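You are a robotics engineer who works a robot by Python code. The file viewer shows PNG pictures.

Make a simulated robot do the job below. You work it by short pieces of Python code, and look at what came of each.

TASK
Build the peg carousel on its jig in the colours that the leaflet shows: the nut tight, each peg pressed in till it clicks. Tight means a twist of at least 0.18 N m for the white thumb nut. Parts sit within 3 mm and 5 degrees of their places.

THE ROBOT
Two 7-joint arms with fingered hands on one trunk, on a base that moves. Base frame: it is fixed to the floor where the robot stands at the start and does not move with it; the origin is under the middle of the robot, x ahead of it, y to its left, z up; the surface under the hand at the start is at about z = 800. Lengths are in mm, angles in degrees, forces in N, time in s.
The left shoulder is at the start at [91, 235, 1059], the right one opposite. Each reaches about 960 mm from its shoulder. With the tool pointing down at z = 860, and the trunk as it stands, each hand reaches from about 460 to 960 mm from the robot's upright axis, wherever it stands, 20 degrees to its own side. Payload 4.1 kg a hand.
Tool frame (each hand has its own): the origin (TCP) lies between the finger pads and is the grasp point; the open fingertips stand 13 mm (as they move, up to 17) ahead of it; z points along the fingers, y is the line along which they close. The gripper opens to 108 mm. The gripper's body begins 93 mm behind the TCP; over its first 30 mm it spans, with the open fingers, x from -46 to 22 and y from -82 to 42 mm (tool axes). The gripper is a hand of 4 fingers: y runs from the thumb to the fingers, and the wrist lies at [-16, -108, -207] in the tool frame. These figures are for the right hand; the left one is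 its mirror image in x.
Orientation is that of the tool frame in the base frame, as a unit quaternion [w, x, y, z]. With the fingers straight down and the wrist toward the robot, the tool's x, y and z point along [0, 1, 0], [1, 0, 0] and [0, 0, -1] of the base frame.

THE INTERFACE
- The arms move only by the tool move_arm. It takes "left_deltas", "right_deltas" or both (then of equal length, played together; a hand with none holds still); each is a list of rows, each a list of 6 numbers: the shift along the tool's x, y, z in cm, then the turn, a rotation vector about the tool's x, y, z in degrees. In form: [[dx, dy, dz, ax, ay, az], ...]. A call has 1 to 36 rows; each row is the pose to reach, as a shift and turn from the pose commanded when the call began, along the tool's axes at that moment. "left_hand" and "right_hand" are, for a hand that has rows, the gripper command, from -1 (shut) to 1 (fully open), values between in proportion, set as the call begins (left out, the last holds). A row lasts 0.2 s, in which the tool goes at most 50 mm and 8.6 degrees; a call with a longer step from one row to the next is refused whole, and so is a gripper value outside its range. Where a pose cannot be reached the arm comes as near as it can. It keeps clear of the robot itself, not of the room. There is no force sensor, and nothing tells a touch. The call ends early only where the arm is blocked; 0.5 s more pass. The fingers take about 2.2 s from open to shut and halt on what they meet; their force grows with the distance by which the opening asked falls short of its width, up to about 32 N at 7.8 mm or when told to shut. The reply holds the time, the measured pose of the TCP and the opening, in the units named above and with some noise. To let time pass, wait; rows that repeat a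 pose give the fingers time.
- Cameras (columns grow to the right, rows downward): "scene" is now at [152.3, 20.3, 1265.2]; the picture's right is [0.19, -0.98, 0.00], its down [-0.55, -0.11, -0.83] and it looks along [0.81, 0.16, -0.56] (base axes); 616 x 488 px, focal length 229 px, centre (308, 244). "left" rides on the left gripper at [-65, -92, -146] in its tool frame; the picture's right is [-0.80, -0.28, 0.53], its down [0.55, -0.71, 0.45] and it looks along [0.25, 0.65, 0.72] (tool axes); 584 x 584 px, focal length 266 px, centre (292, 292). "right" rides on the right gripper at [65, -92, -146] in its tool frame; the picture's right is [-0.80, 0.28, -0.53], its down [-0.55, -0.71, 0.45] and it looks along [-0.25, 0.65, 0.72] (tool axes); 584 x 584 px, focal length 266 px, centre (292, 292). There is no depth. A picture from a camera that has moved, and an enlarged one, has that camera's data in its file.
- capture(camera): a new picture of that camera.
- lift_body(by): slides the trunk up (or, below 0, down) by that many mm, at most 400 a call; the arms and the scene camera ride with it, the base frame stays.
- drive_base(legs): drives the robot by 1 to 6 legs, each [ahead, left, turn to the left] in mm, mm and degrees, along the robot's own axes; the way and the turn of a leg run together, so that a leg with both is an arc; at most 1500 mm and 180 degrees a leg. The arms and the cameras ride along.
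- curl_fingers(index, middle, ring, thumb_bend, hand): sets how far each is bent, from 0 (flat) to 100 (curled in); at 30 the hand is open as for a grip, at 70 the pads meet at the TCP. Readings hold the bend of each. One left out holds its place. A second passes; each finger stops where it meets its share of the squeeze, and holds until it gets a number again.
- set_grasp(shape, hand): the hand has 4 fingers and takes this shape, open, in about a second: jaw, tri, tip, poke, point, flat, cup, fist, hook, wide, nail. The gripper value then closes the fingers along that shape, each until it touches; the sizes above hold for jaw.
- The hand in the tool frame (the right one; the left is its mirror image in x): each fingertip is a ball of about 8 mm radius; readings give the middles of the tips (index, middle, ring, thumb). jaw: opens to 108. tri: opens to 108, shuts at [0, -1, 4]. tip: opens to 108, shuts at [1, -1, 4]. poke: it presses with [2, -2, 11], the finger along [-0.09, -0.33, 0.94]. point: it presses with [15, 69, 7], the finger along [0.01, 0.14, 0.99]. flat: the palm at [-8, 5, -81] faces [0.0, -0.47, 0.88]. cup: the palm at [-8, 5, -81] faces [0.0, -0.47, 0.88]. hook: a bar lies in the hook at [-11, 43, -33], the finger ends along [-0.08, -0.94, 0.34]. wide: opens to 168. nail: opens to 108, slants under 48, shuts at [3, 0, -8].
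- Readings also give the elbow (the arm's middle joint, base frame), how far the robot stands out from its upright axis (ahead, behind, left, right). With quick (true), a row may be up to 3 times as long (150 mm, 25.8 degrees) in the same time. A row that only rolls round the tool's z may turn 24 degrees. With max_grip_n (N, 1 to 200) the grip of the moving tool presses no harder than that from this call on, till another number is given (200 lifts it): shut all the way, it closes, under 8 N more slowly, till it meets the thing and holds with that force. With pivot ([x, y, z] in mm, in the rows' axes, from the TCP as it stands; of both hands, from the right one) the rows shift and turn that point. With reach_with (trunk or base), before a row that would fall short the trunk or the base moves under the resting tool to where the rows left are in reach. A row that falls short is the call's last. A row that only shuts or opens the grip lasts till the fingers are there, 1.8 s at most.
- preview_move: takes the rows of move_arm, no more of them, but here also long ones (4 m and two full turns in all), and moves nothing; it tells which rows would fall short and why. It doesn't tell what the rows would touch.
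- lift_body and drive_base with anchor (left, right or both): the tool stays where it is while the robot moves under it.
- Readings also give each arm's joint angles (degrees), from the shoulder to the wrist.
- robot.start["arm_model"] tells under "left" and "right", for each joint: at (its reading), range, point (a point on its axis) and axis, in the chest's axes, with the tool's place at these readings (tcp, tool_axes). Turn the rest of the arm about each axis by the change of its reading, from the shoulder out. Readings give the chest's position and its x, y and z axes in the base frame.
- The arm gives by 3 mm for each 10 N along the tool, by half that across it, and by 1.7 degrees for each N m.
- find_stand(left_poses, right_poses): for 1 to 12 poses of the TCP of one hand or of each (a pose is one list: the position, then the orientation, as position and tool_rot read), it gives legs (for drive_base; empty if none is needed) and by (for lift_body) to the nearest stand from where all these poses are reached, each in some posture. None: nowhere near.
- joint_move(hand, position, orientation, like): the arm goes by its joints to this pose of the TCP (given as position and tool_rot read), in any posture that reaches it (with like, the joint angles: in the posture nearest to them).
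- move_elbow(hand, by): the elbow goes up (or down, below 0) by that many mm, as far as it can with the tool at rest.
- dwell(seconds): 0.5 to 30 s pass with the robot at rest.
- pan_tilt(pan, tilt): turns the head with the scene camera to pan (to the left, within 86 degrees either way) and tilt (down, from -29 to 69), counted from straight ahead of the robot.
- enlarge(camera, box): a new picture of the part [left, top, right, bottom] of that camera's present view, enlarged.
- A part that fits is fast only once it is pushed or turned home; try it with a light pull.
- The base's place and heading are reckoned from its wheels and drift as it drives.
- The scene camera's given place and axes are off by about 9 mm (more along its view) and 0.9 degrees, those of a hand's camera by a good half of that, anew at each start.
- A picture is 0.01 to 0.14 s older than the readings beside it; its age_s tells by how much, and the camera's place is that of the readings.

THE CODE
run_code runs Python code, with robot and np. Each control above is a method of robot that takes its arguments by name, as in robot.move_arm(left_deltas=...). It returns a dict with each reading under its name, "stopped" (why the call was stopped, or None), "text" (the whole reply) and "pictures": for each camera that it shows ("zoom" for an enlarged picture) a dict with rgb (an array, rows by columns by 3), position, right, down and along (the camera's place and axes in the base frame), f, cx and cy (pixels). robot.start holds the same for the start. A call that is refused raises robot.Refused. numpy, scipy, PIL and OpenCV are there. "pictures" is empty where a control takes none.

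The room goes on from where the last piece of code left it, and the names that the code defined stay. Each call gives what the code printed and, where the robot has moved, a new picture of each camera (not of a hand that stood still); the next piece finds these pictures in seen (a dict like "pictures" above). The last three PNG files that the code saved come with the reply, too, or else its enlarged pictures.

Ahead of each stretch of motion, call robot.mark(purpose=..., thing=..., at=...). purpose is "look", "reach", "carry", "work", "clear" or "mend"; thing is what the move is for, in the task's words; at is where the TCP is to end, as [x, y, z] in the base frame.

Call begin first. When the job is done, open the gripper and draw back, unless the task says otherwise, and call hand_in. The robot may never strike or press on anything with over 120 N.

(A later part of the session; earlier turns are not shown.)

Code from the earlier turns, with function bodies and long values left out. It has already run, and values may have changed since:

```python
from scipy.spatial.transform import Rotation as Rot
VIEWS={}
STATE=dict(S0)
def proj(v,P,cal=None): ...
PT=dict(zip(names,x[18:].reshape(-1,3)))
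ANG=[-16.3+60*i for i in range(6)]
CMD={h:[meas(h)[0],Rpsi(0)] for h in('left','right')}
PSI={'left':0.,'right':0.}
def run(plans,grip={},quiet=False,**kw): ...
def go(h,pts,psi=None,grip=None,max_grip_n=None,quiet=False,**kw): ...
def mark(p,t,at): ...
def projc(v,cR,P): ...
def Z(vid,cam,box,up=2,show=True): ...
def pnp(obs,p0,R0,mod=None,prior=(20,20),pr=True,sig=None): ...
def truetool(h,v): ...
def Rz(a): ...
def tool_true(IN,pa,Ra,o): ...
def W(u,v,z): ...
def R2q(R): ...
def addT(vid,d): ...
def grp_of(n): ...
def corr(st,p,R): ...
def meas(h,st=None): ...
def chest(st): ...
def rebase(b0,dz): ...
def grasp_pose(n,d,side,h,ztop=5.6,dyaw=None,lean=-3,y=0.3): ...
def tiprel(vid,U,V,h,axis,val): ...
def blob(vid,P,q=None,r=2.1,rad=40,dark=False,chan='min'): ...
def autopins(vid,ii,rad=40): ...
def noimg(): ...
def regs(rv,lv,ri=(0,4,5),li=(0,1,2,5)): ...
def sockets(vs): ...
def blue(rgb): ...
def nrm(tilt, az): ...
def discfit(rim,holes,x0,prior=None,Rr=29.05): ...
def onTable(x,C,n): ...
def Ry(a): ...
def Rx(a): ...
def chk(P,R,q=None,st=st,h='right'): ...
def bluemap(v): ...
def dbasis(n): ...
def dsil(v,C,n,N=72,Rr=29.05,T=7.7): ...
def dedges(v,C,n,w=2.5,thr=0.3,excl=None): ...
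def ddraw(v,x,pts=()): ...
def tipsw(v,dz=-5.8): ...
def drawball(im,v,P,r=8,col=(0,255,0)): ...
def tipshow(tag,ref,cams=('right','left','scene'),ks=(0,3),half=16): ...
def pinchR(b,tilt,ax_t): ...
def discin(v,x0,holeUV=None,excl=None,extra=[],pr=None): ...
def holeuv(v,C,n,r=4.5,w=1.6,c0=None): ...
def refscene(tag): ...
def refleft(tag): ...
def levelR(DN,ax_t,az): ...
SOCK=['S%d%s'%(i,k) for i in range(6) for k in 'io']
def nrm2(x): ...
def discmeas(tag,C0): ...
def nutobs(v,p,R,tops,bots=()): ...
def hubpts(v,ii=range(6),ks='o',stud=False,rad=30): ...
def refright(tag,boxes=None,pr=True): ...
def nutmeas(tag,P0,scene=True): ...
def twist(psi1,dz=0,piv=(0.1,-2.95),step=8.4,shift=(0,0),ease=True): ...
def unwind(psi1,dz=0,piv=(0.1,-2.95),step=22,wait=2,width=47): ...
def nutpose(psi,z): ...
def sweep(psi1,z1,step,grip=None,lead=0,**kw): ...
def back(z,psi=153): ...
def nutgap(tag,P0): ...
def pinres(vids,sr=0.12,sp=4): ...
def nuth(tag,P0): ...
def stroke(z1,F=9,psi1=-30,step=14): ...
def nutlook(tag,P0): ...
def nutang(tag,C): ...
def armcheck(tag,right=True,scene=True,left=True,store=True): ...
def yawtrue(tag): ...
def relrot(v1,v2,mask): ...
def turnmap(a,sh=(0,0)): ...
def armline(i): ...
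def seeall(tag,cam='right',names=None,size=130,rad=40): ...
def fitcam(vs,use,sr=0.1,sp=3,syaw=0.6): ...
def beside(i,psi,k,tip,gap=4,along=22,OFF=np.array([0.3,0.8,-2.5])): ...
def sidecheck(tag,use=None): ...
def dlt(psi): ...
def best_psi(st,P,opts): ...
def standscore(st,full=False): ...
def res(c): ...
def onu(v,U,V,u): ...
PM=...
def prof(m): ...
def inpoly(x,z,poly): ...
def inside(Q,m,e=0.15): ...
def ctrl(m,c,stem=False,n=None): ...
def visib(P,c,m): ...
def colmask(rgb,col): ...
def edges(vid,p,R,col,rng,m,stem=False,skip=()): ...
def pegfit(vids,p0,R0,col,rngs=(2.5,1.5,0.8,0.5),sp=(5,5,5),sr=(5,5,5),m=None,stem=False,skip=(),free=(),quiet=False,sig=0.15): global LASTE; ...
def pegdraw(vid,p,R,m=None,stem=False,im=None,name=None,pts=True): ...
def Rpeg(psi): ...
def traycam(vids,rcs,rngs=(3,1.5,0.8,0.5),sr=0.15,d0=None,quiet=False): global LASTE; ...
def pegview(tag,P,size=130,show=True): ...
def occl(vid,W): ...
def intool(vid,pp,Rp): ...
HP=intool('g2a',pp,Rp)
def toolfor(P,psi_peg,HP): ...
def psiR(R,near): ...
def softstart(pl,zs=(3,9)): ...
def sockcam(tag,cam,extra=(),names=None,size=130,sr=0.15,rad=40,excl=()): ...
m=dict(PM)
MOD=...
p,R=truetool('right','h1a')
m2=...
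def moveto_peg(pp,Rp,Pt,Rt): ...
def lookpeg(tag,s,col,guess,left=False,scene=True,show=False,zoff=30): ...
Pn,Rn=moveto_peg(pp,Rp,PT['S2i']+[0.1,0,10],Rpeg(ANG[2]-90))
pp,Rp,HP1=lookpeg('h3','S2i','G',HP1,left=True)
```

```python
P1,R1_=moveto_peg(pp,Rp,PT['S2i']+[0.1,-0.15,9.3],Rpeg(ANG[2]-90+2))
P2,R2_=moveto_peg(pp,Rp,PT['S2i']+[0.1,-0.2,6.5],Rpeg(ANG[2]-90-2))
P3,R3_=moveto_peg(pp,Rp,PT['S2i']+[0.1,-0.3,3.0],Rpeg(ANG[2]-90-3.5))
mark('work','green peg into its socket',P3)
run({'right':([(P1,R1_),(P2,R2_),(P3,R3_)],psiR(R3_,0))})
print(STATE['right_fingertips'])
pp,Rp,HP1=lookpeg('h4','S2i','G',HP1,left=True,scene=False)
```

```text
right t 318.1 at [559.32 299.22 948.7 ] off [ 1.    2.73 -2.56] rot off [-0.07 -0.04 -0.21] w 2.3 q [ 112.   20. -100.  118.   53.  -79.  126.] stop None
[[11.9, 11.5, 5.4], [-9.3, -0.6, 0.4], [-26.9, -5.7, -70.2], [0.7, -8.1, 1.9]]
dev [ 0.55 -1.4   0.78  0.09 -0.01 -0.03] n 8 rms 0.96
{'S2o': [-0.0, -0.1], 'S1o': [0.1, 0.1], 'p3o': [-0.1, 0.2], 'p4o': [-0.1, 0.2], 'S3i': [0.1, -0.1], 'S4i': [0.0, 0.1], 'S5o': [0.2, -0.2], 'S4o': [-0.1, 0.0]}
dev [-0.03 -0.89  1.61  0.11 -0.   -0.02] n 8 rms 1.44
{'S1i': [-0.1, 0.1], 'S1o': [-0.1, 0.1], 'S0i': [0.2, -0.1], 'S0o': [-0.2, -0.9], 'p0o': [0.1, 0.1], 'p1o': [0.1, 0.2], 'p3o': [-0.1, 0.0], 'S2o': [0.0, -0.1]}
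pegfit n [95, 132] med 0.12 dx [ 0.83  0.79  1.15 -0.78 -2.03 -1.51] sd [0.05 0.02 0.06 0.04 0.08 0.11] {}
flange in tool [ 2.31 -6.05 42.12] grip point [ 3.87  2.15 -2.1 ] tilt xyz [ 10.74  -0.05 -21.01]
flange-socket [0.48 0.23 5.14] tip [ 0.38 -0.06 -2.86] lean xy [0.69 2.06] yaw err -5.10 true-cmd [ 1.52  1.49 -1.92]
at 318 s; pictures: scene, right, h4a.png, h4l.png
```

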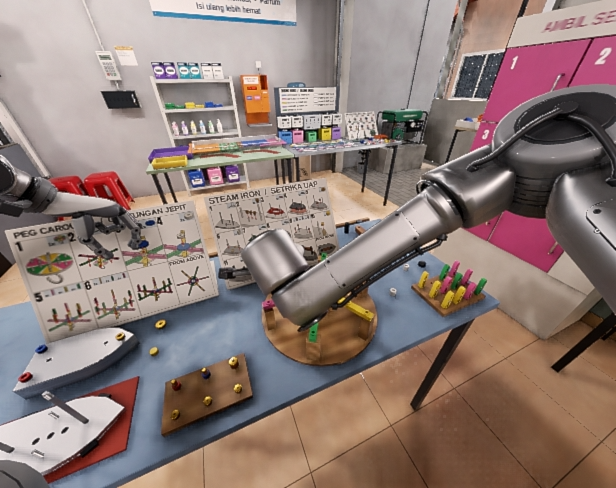

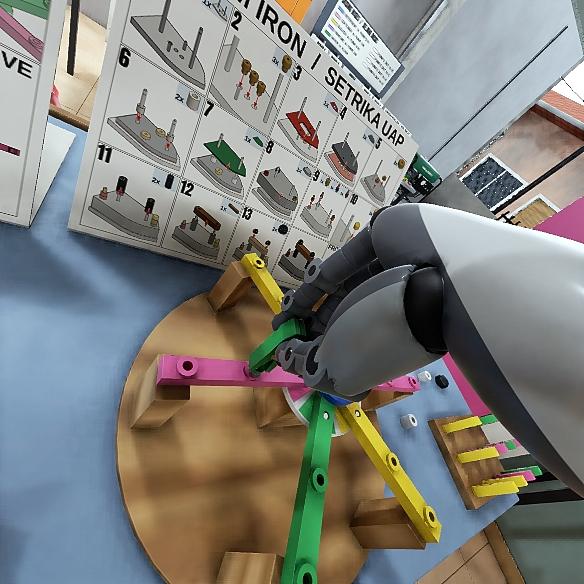

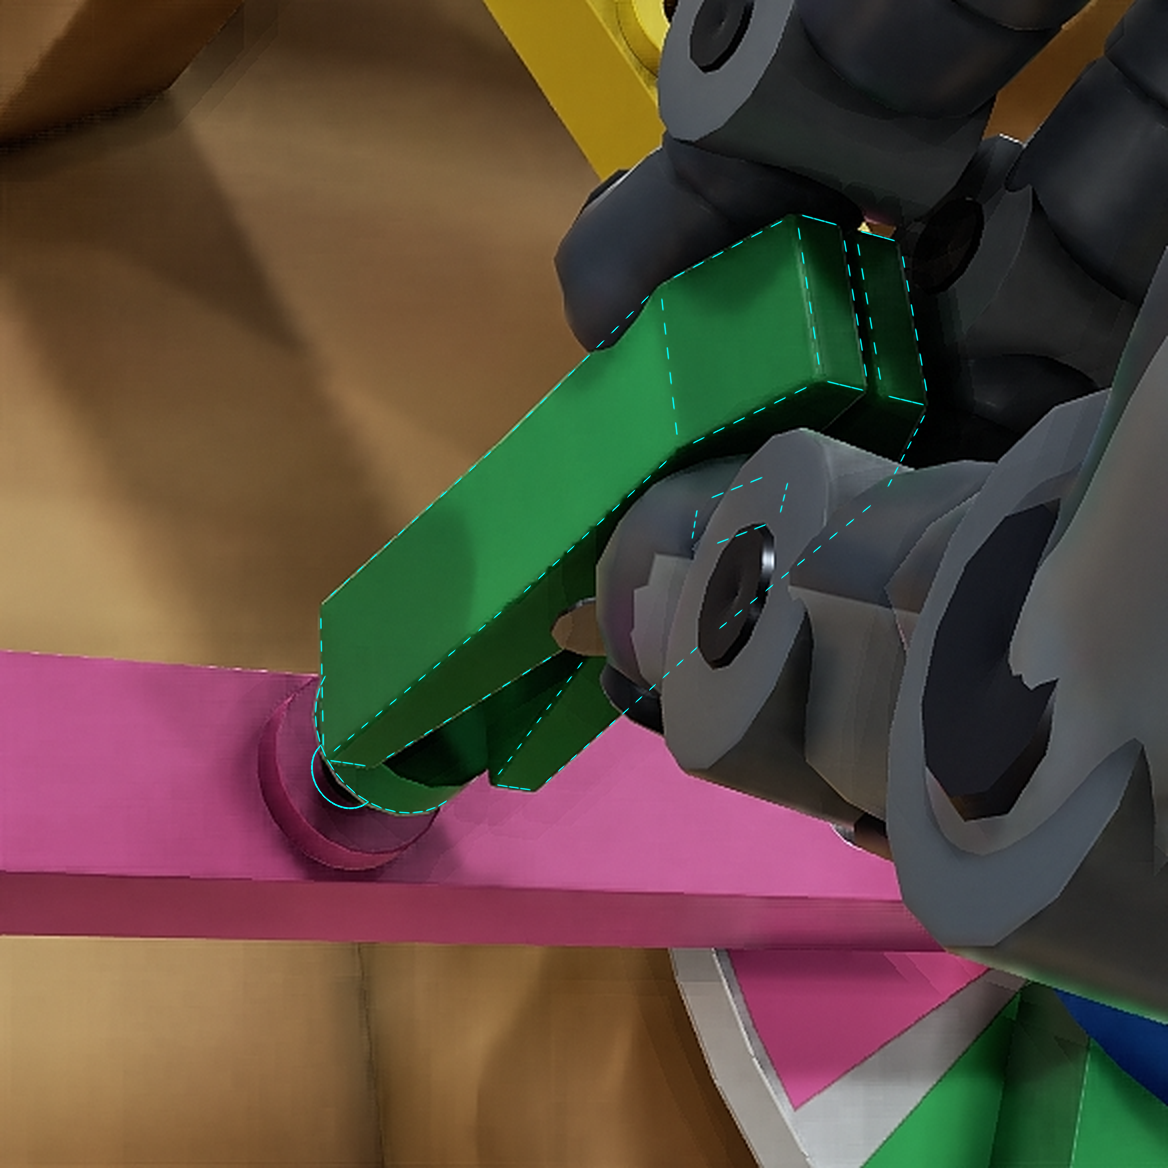

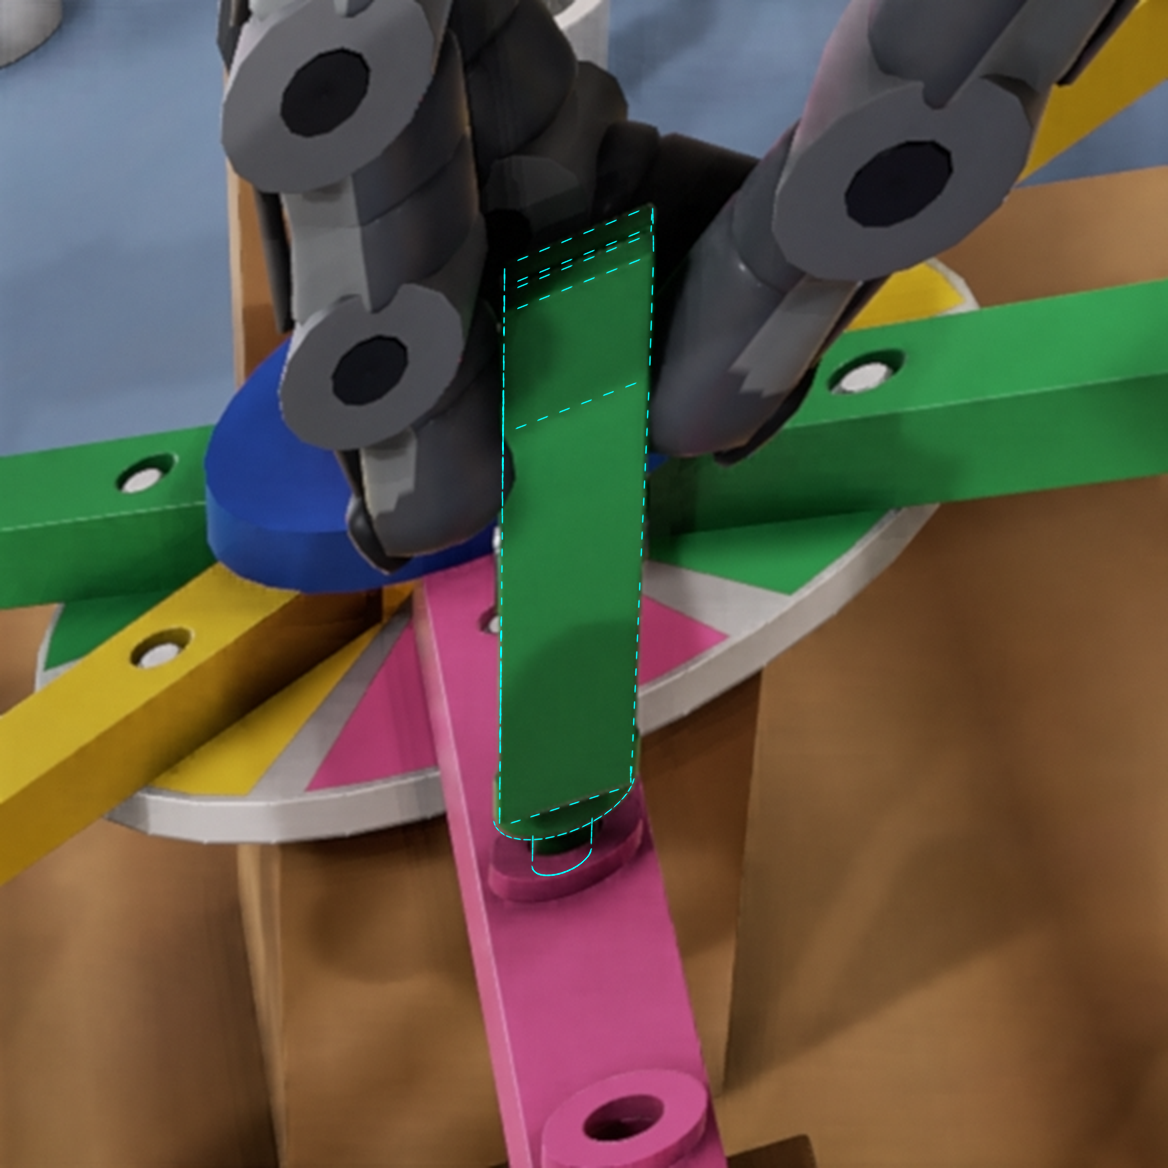

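```python
P1,R1_=moveto_peg(pp,Rp,PT['S2i']+[0.2,0,4],Rpeg(ANG[2]-90-1))
rows=[(P1,R1_)]+[(P1-[0,0,d],R1_) for d in (2.5,5,7)]
mark('work','green peg pressed into its socket',rows[-1][0])
run({'right':(rows,psiR(R1_,0))})
print(STATE['right_fingertips'])
pp,Rp,HP1=lookpeg('h5','S2i','G',HP1,left=True,scene=False)
```

```text
right t 319.4 at [559.62 296.12 944.5 ] off [1.75 1.74 1.57] rot off [ 0.03  0.04 -0.2 ] w 0.6 q [ 111.   23. -102.  120.   48.  -75.  125.] stop None
[[10.9, 10.5, 4.8], [-9.5, -1.8, 0.0], [-26.9, -5.7, -70.2], [0.7, -8.1, 1.9]]
dev [ 1.25  1.58 -0.11  0.08 -0.   -0.57] n 9 rms 0.89
{'S2o': [-0.0, -0.1], 'S1o': [0.0, 0.2], 'p3o': [-0.0, 0.1], 'p4o': [-0.0, 0.1], 'S3i': [0.1, -0.1], 'S4i': [-0.0, 0.0], 'S5i': [0.1, -0.0], 'S5o': [0.1, -0.1], 'S4o': [-0.2, 0.1]}
dev [ 4.08  0.18  1.45  0.09 -0.05 -0.6 ] n 8 rms 1.35
{'S1i': [-0.1, 0.1], 'S1o': [-0.1, 0.1], 'S0i': [0.2, -0.1], 'S0o': [-0.3, -0.7], 'p0o': [0.1, 0.0], 'p1o': [0.1, 0.1], 'p3o': [-0.1, 0.0], 'S2o': [-0.0, -0.1]}
pegfit n [80, 91] med 0.12 dx [ 0.58 -1.18 -0.1  -0.46 -0.36  1.43] sd [0.05 0.04 0.05 0.05 0.08 0.21] {}
flange in tool [ 1.35 -6.94 42.02] grip point [ 3.31  1.48 -2.14] tilt xyz [ 11.14  -0.35 -22.48]
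flange-socket [-0.06  0.05  0.1 ] tip [-0.12 -0.   -7.9 ] lean xy [0.44 0.36] yaw err -0.10 true-cmd [2.23 2.46 1.36]
at 319 s; pictures: scene, right, h5a.png, h5l.png
```

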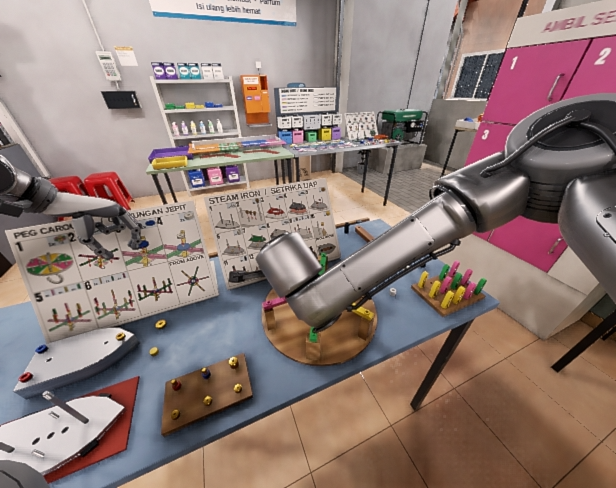

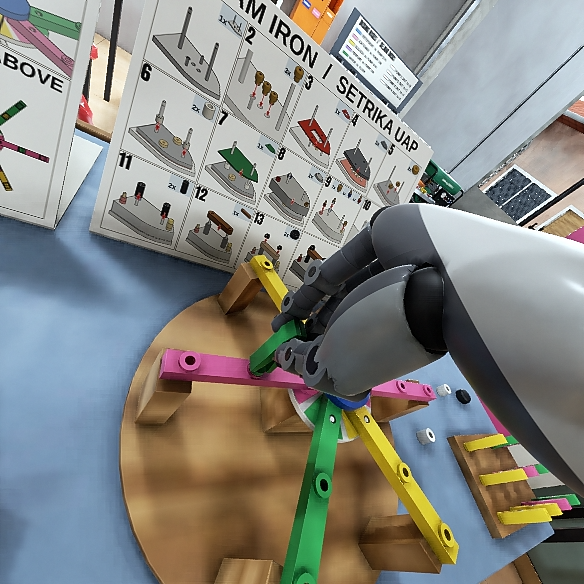

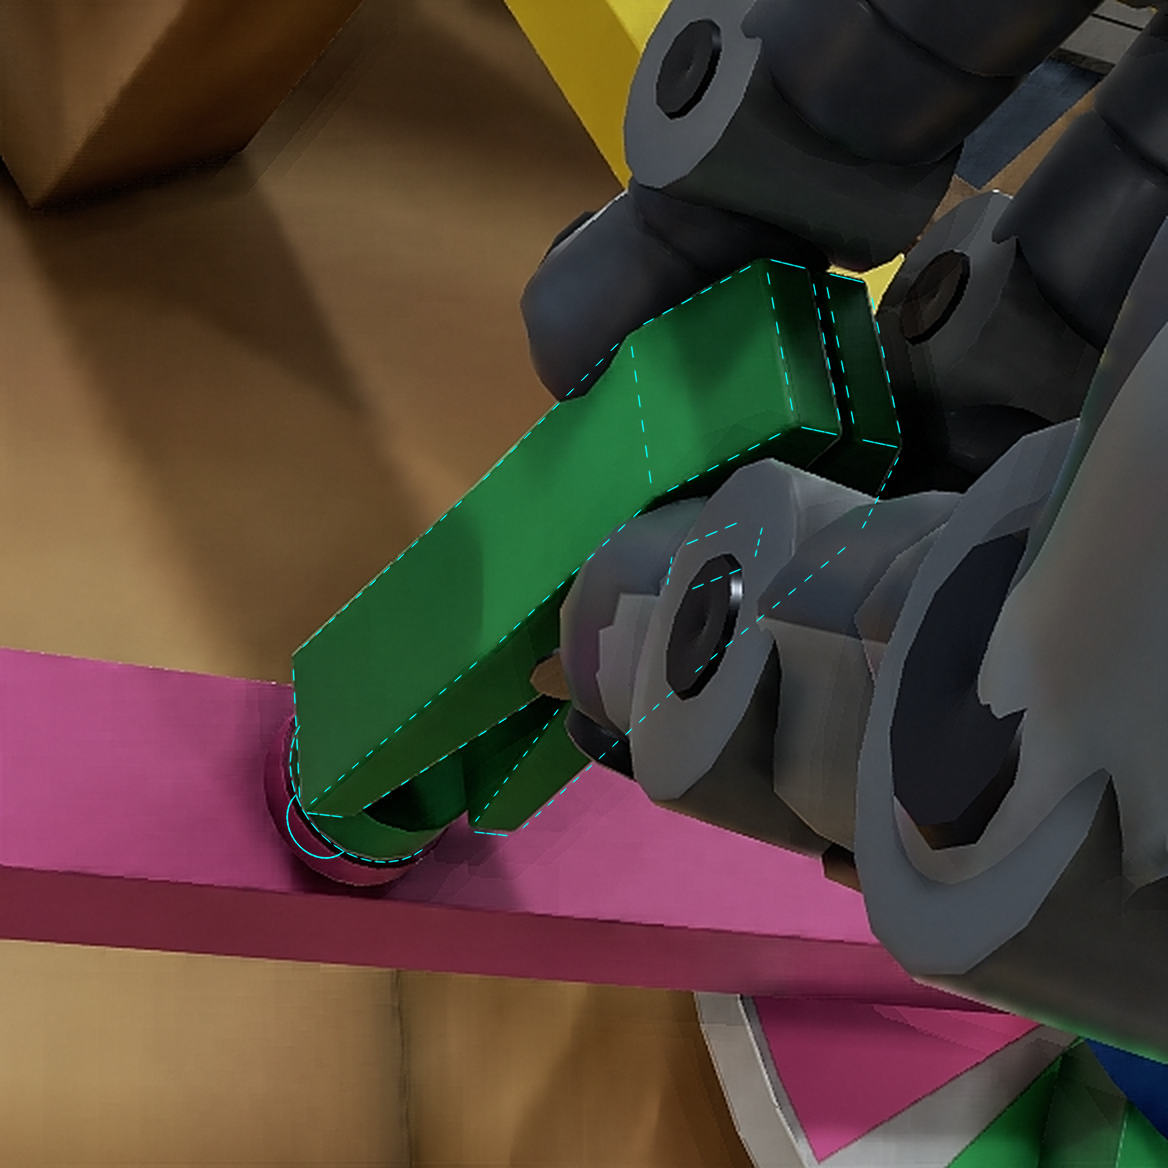

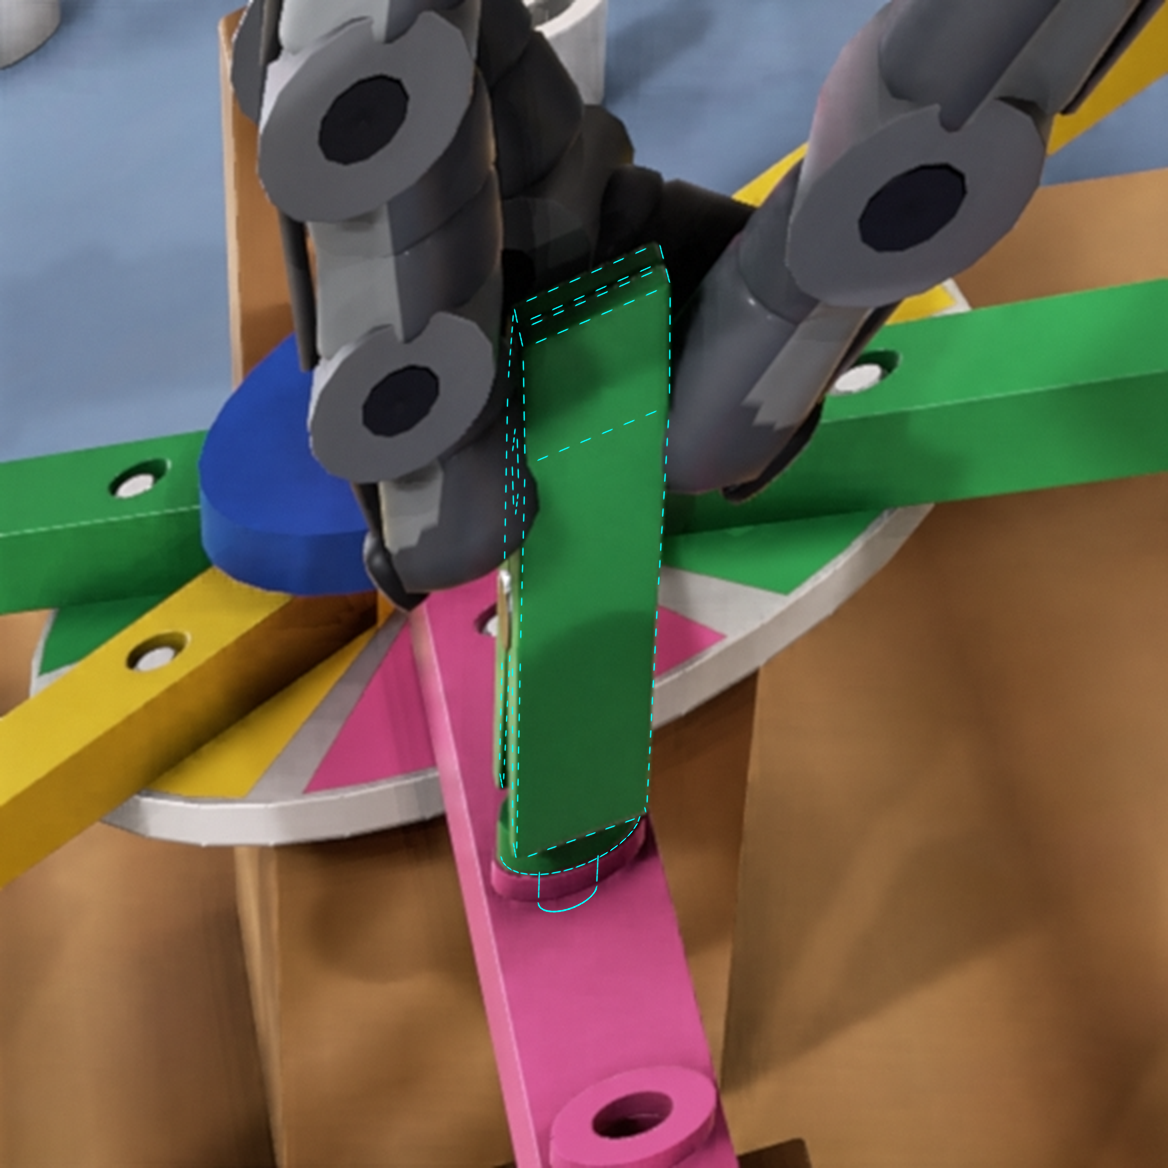

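```python
c,Rc=CMD['right']
mark('work','light pull on the green peg',c+[0,0,7])
run({'right':([(c+[0,0,3.5],Rc),(c+[0,0,7],Rc)],PSI['right'])})
print(STATE['right_fingertips'])
pp,Rp,HP1=lookpeg('h6','S2i','G',HP1,left=True,scene=False)
```

```text
right t 320.3 at [558.71 294.43 947.4 ] off [ 0.85  0.04 -2.53] rot off [-0.03  0.29 -0.21] w 0.7 q [ 111.   23. -101.  120.   48.  -75.  125.] stop None
[[13.9, 9.2, 5.6], [-9.7, -1.2, -0.1], [-26.9, -4.0, -71.2], [0.5, -9.2, 1.7]]
dev [ 1.55  4.34 -2.91 -0.43 -0.22 -0.65] n 9 rms 1.13
{'S2o': [-0.0, -0.1], 'S1o': [0.1, 0.3], 'p3o': [-0.1, 0.1], 'p4o': [-0.0, 0.2], 'S3i': [0.1, -0.2], 'S4i': [-0.0, 0.1], 'S5i': [0.1, 0.0], 'S5o': [0.0, -0.1], 'S4o': [-0.2, 0.1]}
dev [ 4.6   3.8  -4.6  -0.5  -0.23 -0.78] n 8 rms 1.58
{'S1i': [-0.0, 0.1], 'S1o': [-0.0, 0.1], 'S0i': [0.1, -0.1], 'S0o': [-0.4, -0.7], 'p0o': [0.1, 0.1], 'p1o': [0.1, 0.2], 'p3o': [-0.1, 0.1], 'S2o': [0.0, -0.4]}
pegfit n [49, 79] med 0.14 dx [-1.36 -0.   -0.09  0.68  2.87  3.12] sd [0.08 0.05 0.09 0.07 0.18 0.29] {}
flange in tool [ 2.61 -7.48 42.07] grip point [ 2.28  1.36 -2.05] tilt xyz [ 11.05   2.91 -25.3 ]
flange-socket [-0.62  0.72  1.17] tip [-0.69  1.01 -6.82] lean xy [ 0.5  -2.02] yaw err 2.92 true-cmd [ 1.99  2.23 -4.44]
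at 320 s; pictures: scene, h6a.png, h6l.png
```

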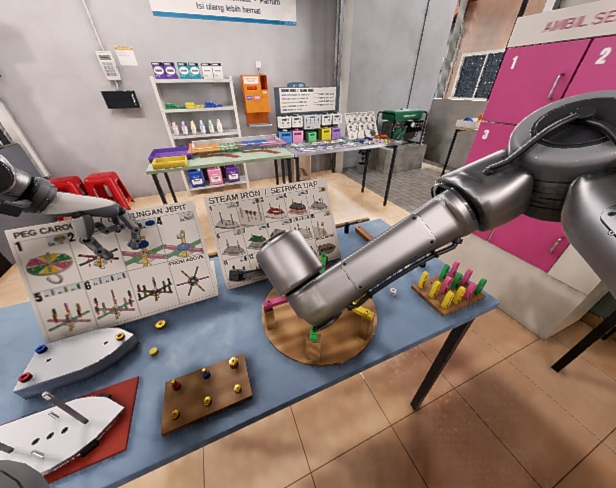

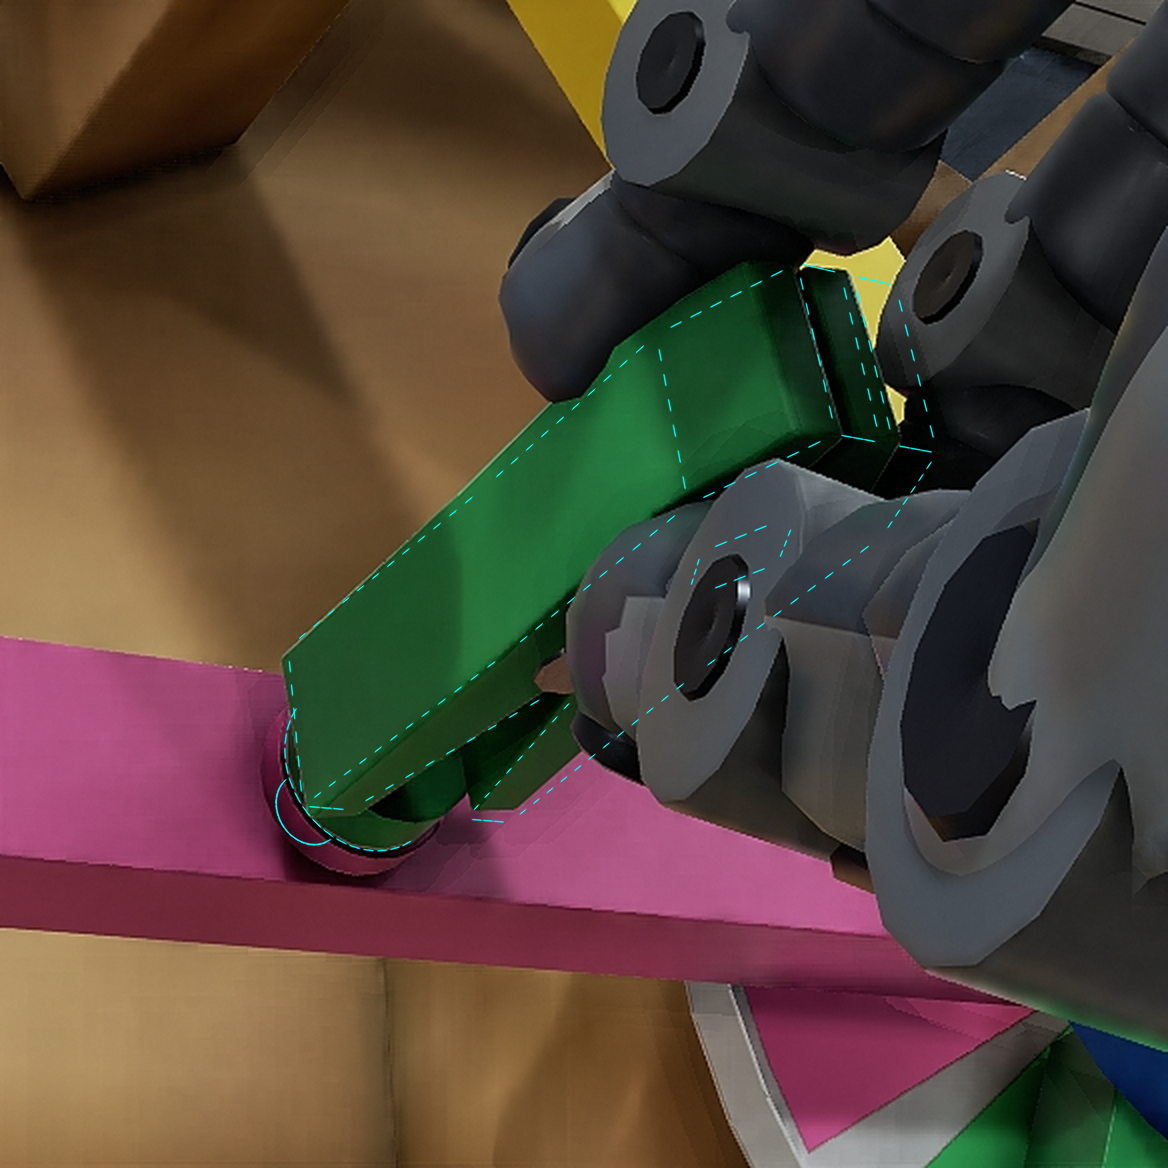

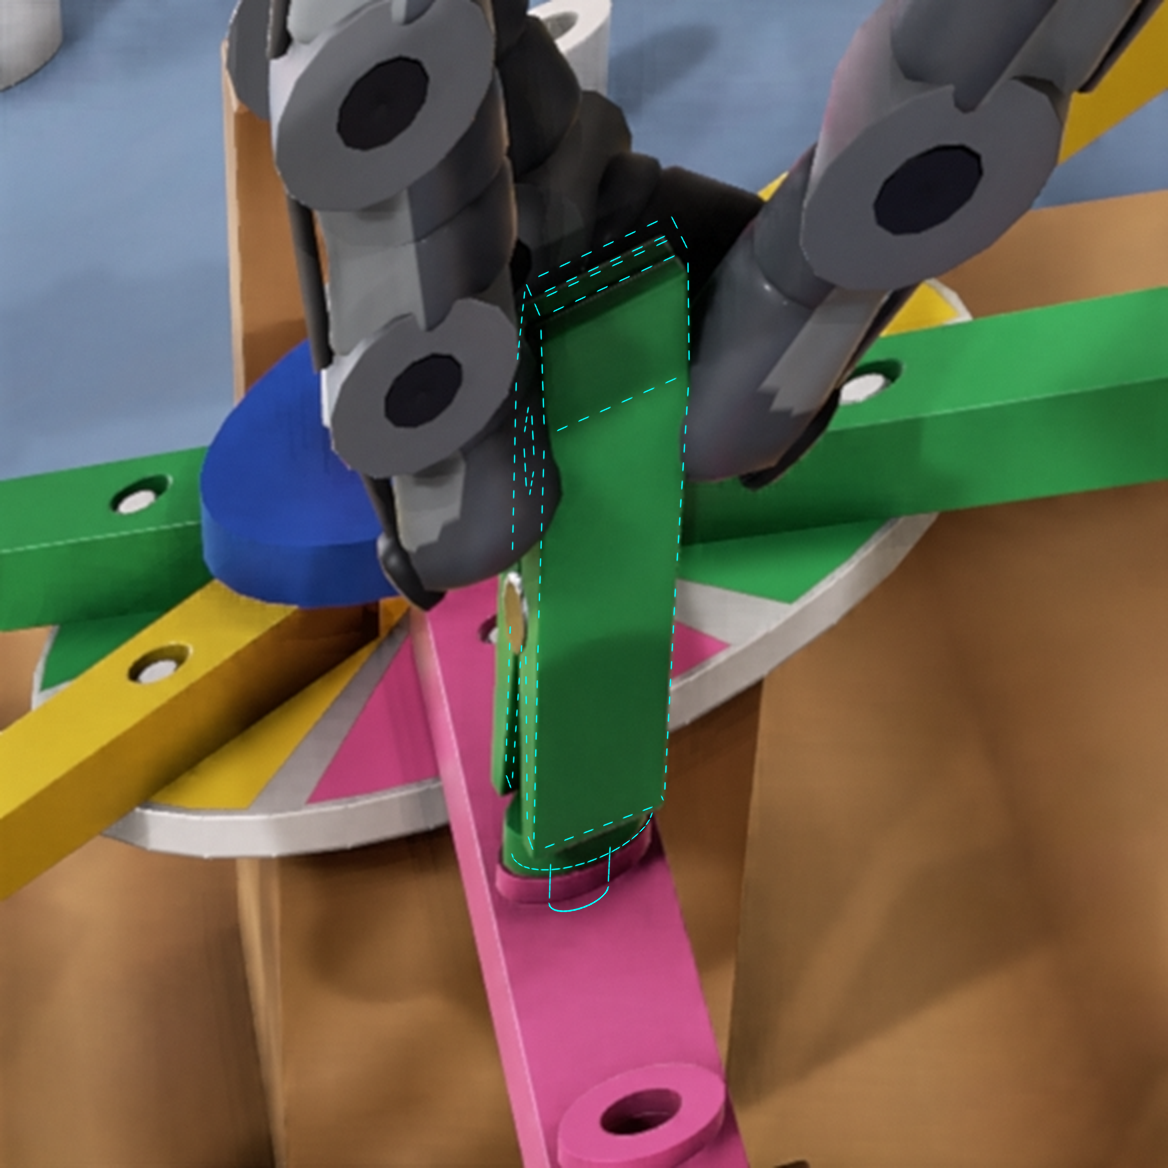

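```python
def report(s,pp,Rp):
    i=int(s[1]); a=np.degrees(np.arctan2(Rp[1,0],Rp[0,0])); ya=(a-ANG[i]+90)%180-90
    print(s,'flange-socket',(pp-PT[s]).round(2),'tip',(pp-8*Rp[:,2]-PT[s]).round(2),'lean xy',np.degrees(Rp[:2,2]).round(2),'yaw err %.2f'%ya)
for t in('h5','h6'):
  for tag in(t+'R',t+'L'):
    vs=[v for v in VIEWS if v.startswith(tag+'_')]; fitcam(vs,[n for n in PT if n not in('S2i','S0o')],sr=2,sp=8,syaw=2)
  pp,Rp=pegfit([t+'a',t+'l'],PT['S2i'],Rpeg(ANG[2]-90+(7 if t=='h6' else 0)),'G',rngs=(1,0.7,0.5,0.5)); report('S2i',pp,Rp)
pegdraw('h6a',pp,Rp,pts=True);pegdraw('h6l',pp,Rp,pts=True);
```

```text
dev [ 1.25  1.57 -0.09  0.08 -0.   -0.57] n 9 rms 0.89
dev [ 4.26  0.14  1.27  0.08 -0.07 -0.64] n 7 rms 0.52
pegfit n [81, 74] med 0.09 dx [-0.06 -0.02  0.13 -0.49 -0.26  0.14] sd [0.05 0.04 0.05 0.05 0.08 0.22] {}
S2i flange-socket [-0.03  0.05  0.13] tip [-0.09  0.   -7.87] lean xy [0.42 0.36] yaw err 0.15
dev [ 1.53  4.4  -3.02 -0.45 -0.24 -0.65] n 9 rms 1.12
dev [ 4.5   4.02 -5.57 -0.6  -0.29 -0.8 ] n 7 rms 0.69
pegfit n [79, 96] med 0.12 dx [ 0.14  0.23  0.01  0.1  -0.94  0.29] sd [0.06 0.03 0.06 0.05 0.09 0.18] {}
S2i flange-socket [ 0.27 -0.05  0.01] tip [ 0.33 -0.17 -7.99] lean xy [-0.42  0.85] yaw err 7.29
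at 320 s; pictures: h6a.png, h6l.png
```

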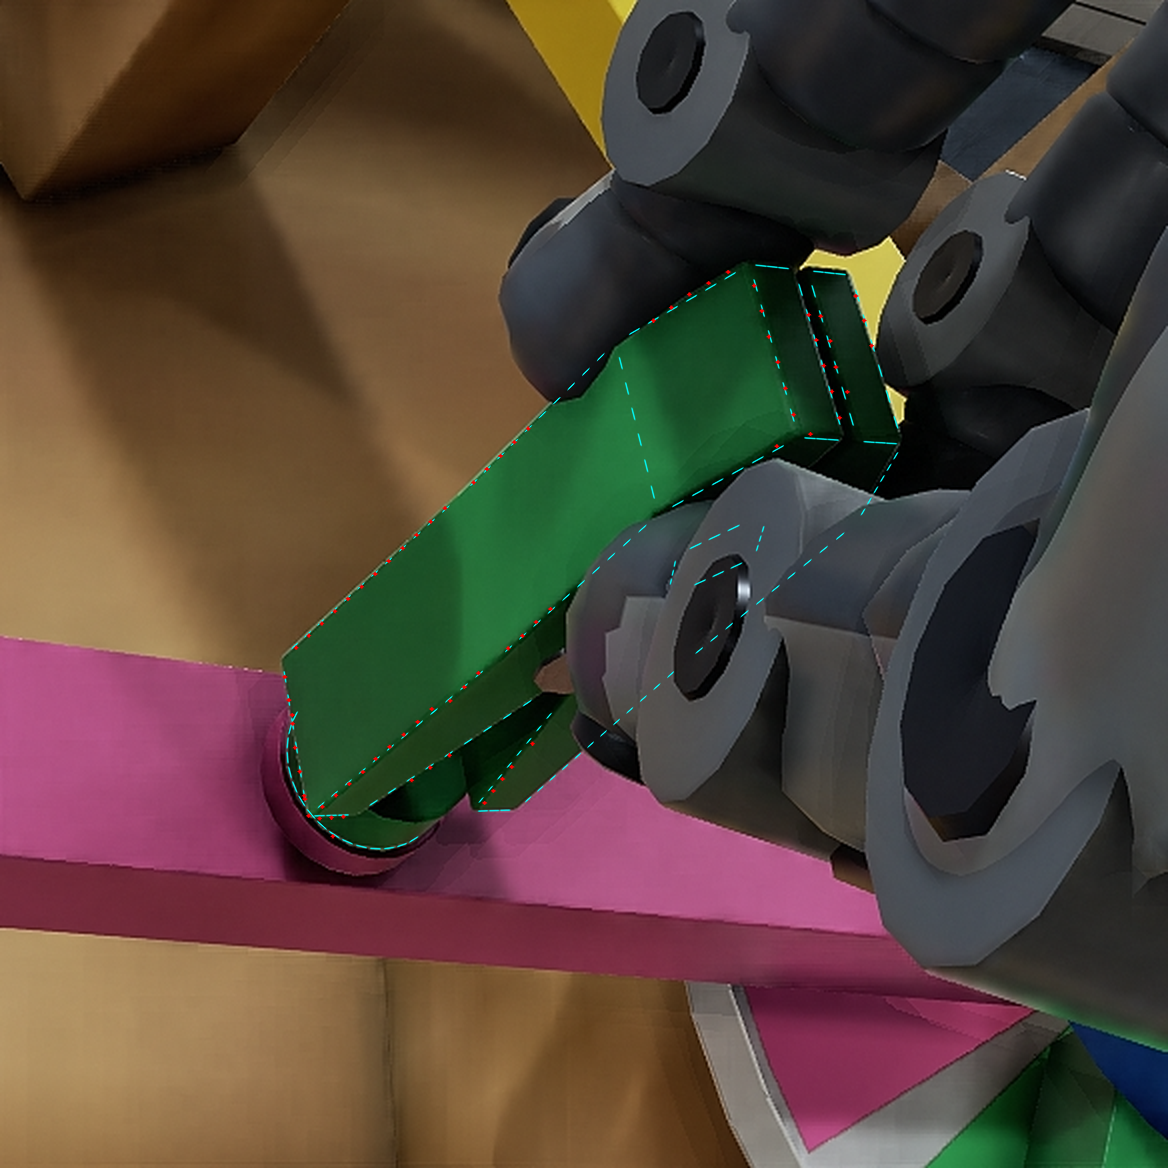

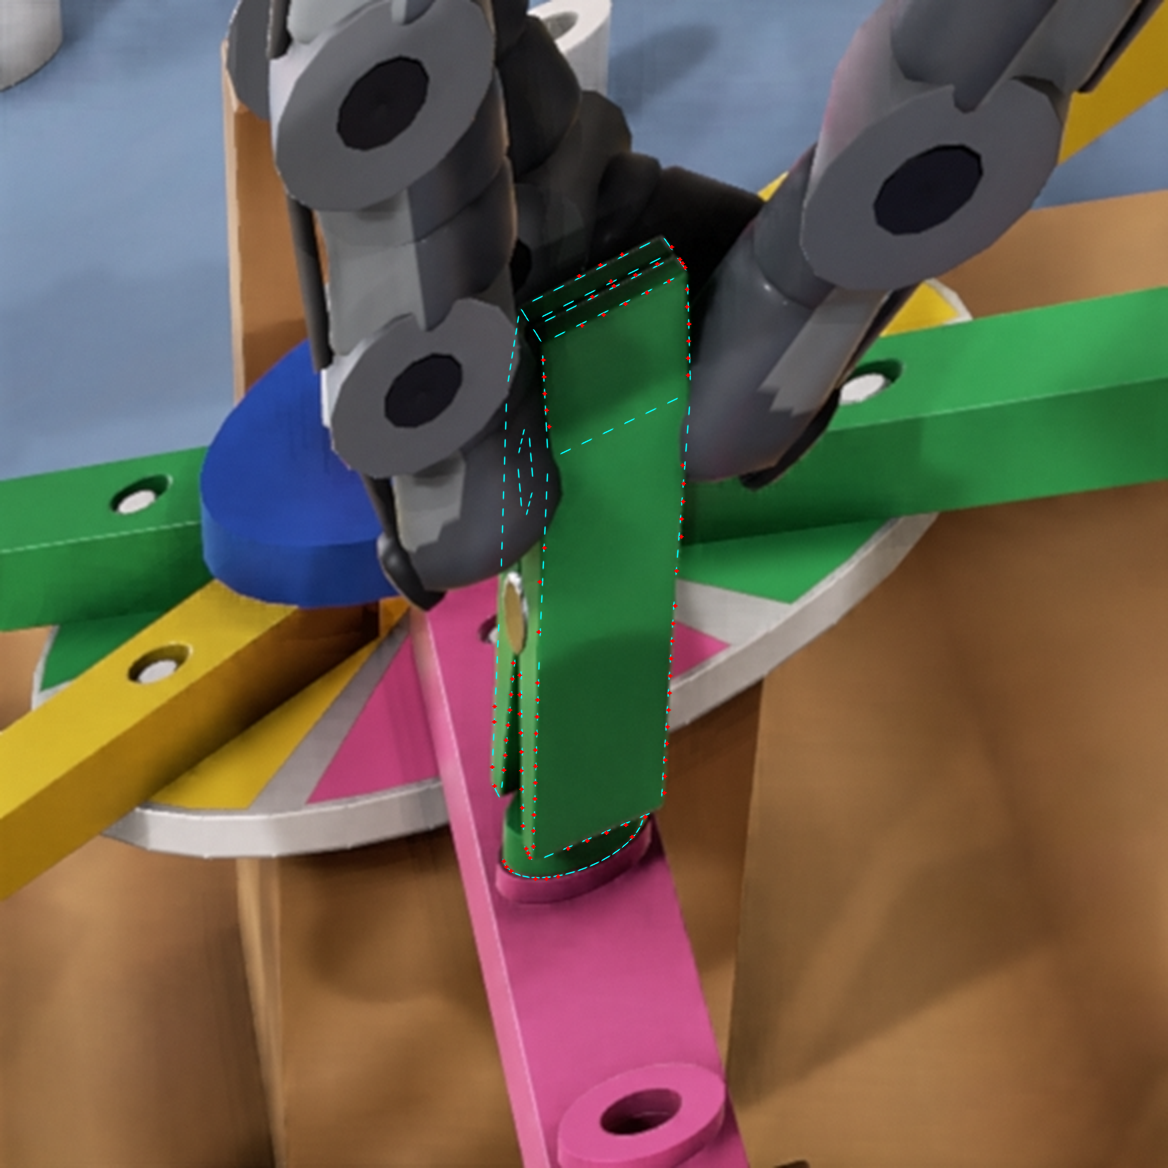

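```python
c,Rc=CMD['right']; A=np.r_[PT['S2i'][:2],0]-[1.0,1.5,0]
D=Rz(-8); Pn=A+D@(c-A)+[0.7,0.5,-2.3]; Rn=D@Rc
mark('work','green peg turned square in its socket',Pn)
run({'right':([(Pn,Rn)],psiR(Rn,0))},{'right':-1},max_grip_n=10)
print(STATE['right_fingertips'])
def seated(tag,s,col,yaw=0,left=False,scene=False,draw=True,psi=None):
    vr,outr=sockcam(tag+'R','right',excl=[s,'S0o']+FILLED,sr=1)
    q=proj(tag+'R',PT[s]+[0,0,30]); Z(tag+'a','right',[q[0]-55,q[1]-55,q[0]+55,q[1]+55],show=False); vs=[tag+'a']
    if left:
        sockcam(tag+'L','left',size=110,rad=60,excl=[s,'S0o']+FILLED,sr=1); q=proj(tag+'L',PT[s]+[0,0,30]); x0=min(q[0]-55,474); y0=max(q[1]-55,0); Z(tag+'l','left',[x0,y0,x0+110,y0+110],show=False); vs.append(tag+'l')
    i=int(s[1]); best=None
    for y in (yaw,yaw-5,yaw+5):
        pp,Rp=pegfit(vs,PT[s],Rpeg(ANG[i]-90+y),col,rngs=(1,0.7,0.5),sp=(.5,.5,1),sr=(1,1,5),quiet=True); sc=fitscore(pp,Rp)
        if best is None or sc>best[0]: best=(sc,pp,Rp)
    sc,pp,Rp=best; print('score',sc); report(s,pp,Rp)
    if draw:
        for v in vs: pegdraw(v,pp,Rp,pts=False)
    return pp,Rp
def fitscore(p,R):
    return int(sum((np.abs(((projc(VIEWS[e['vid']],e['cR'],p+e['P'][e['i']]@R.T)-e['q'])*e['n']).sum(1)/e['sc'])<(0.2 if VIEWS[e['vid']]['cam']!='scene' else 0.4)).sum() for e in LASTE))
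FILLED=[]
pp,Rp=seated('h7','S2i','G',left=True)
```

```text
right t 321.0 at [558.22 296.93 945.2 ] off [ 0.13  1.65 -2.43] rot off [-0.03  0.1  -0.16] w 1.6 q [ 112.   20. -100.  119.   54.  -80.  130.] stop None
[[9.5, 11.8, 6.6], [-9.7, -1.2, -0.1], [-26.9, -4.0, -71.2], [0.5, -9.2, 1.7]]
dev [ 1.14  0.68  0.   -0.02 -0.06  0.02] n 9 rms 1.01
{'S2o': [-0.1, -0.1], 'S1i': [0.1, 0.0], 'S1o': [0.2, 0.1], 'p3o': [-0.1, 0.2], 'p4o': [-0.1, 0.1], 'S3o': [0.0, -0.0], 'S3i': [0.1, -0.0], 'S4i': [0.0, 0.0], 'S4o': [-0.1, -0.1]}
dev [ 0.75  0.59 -0.59 -0.07 -0.03 -0.06] n 6 rms 0.54
{'S1i': [-0.0, 0.1], 'S1o': [0.0, 0.0], 'S0i': [0.1, -0.3], 'S0o': [-0.5, -1.0], 'p0o': [-0.0, 0.1], 'p1o': [0.0, 0.2], 'S2o': [0.0, -0.1]}
score 149
S2i flange-socket [ 0.4  -0.08  0.12] tip [ 0.41 -0.15 -7.88] lean xy [-0.07  0.48] yaw err -5.92
at 321 s; pictures: scene, right, h7a.png, h7l.png
```

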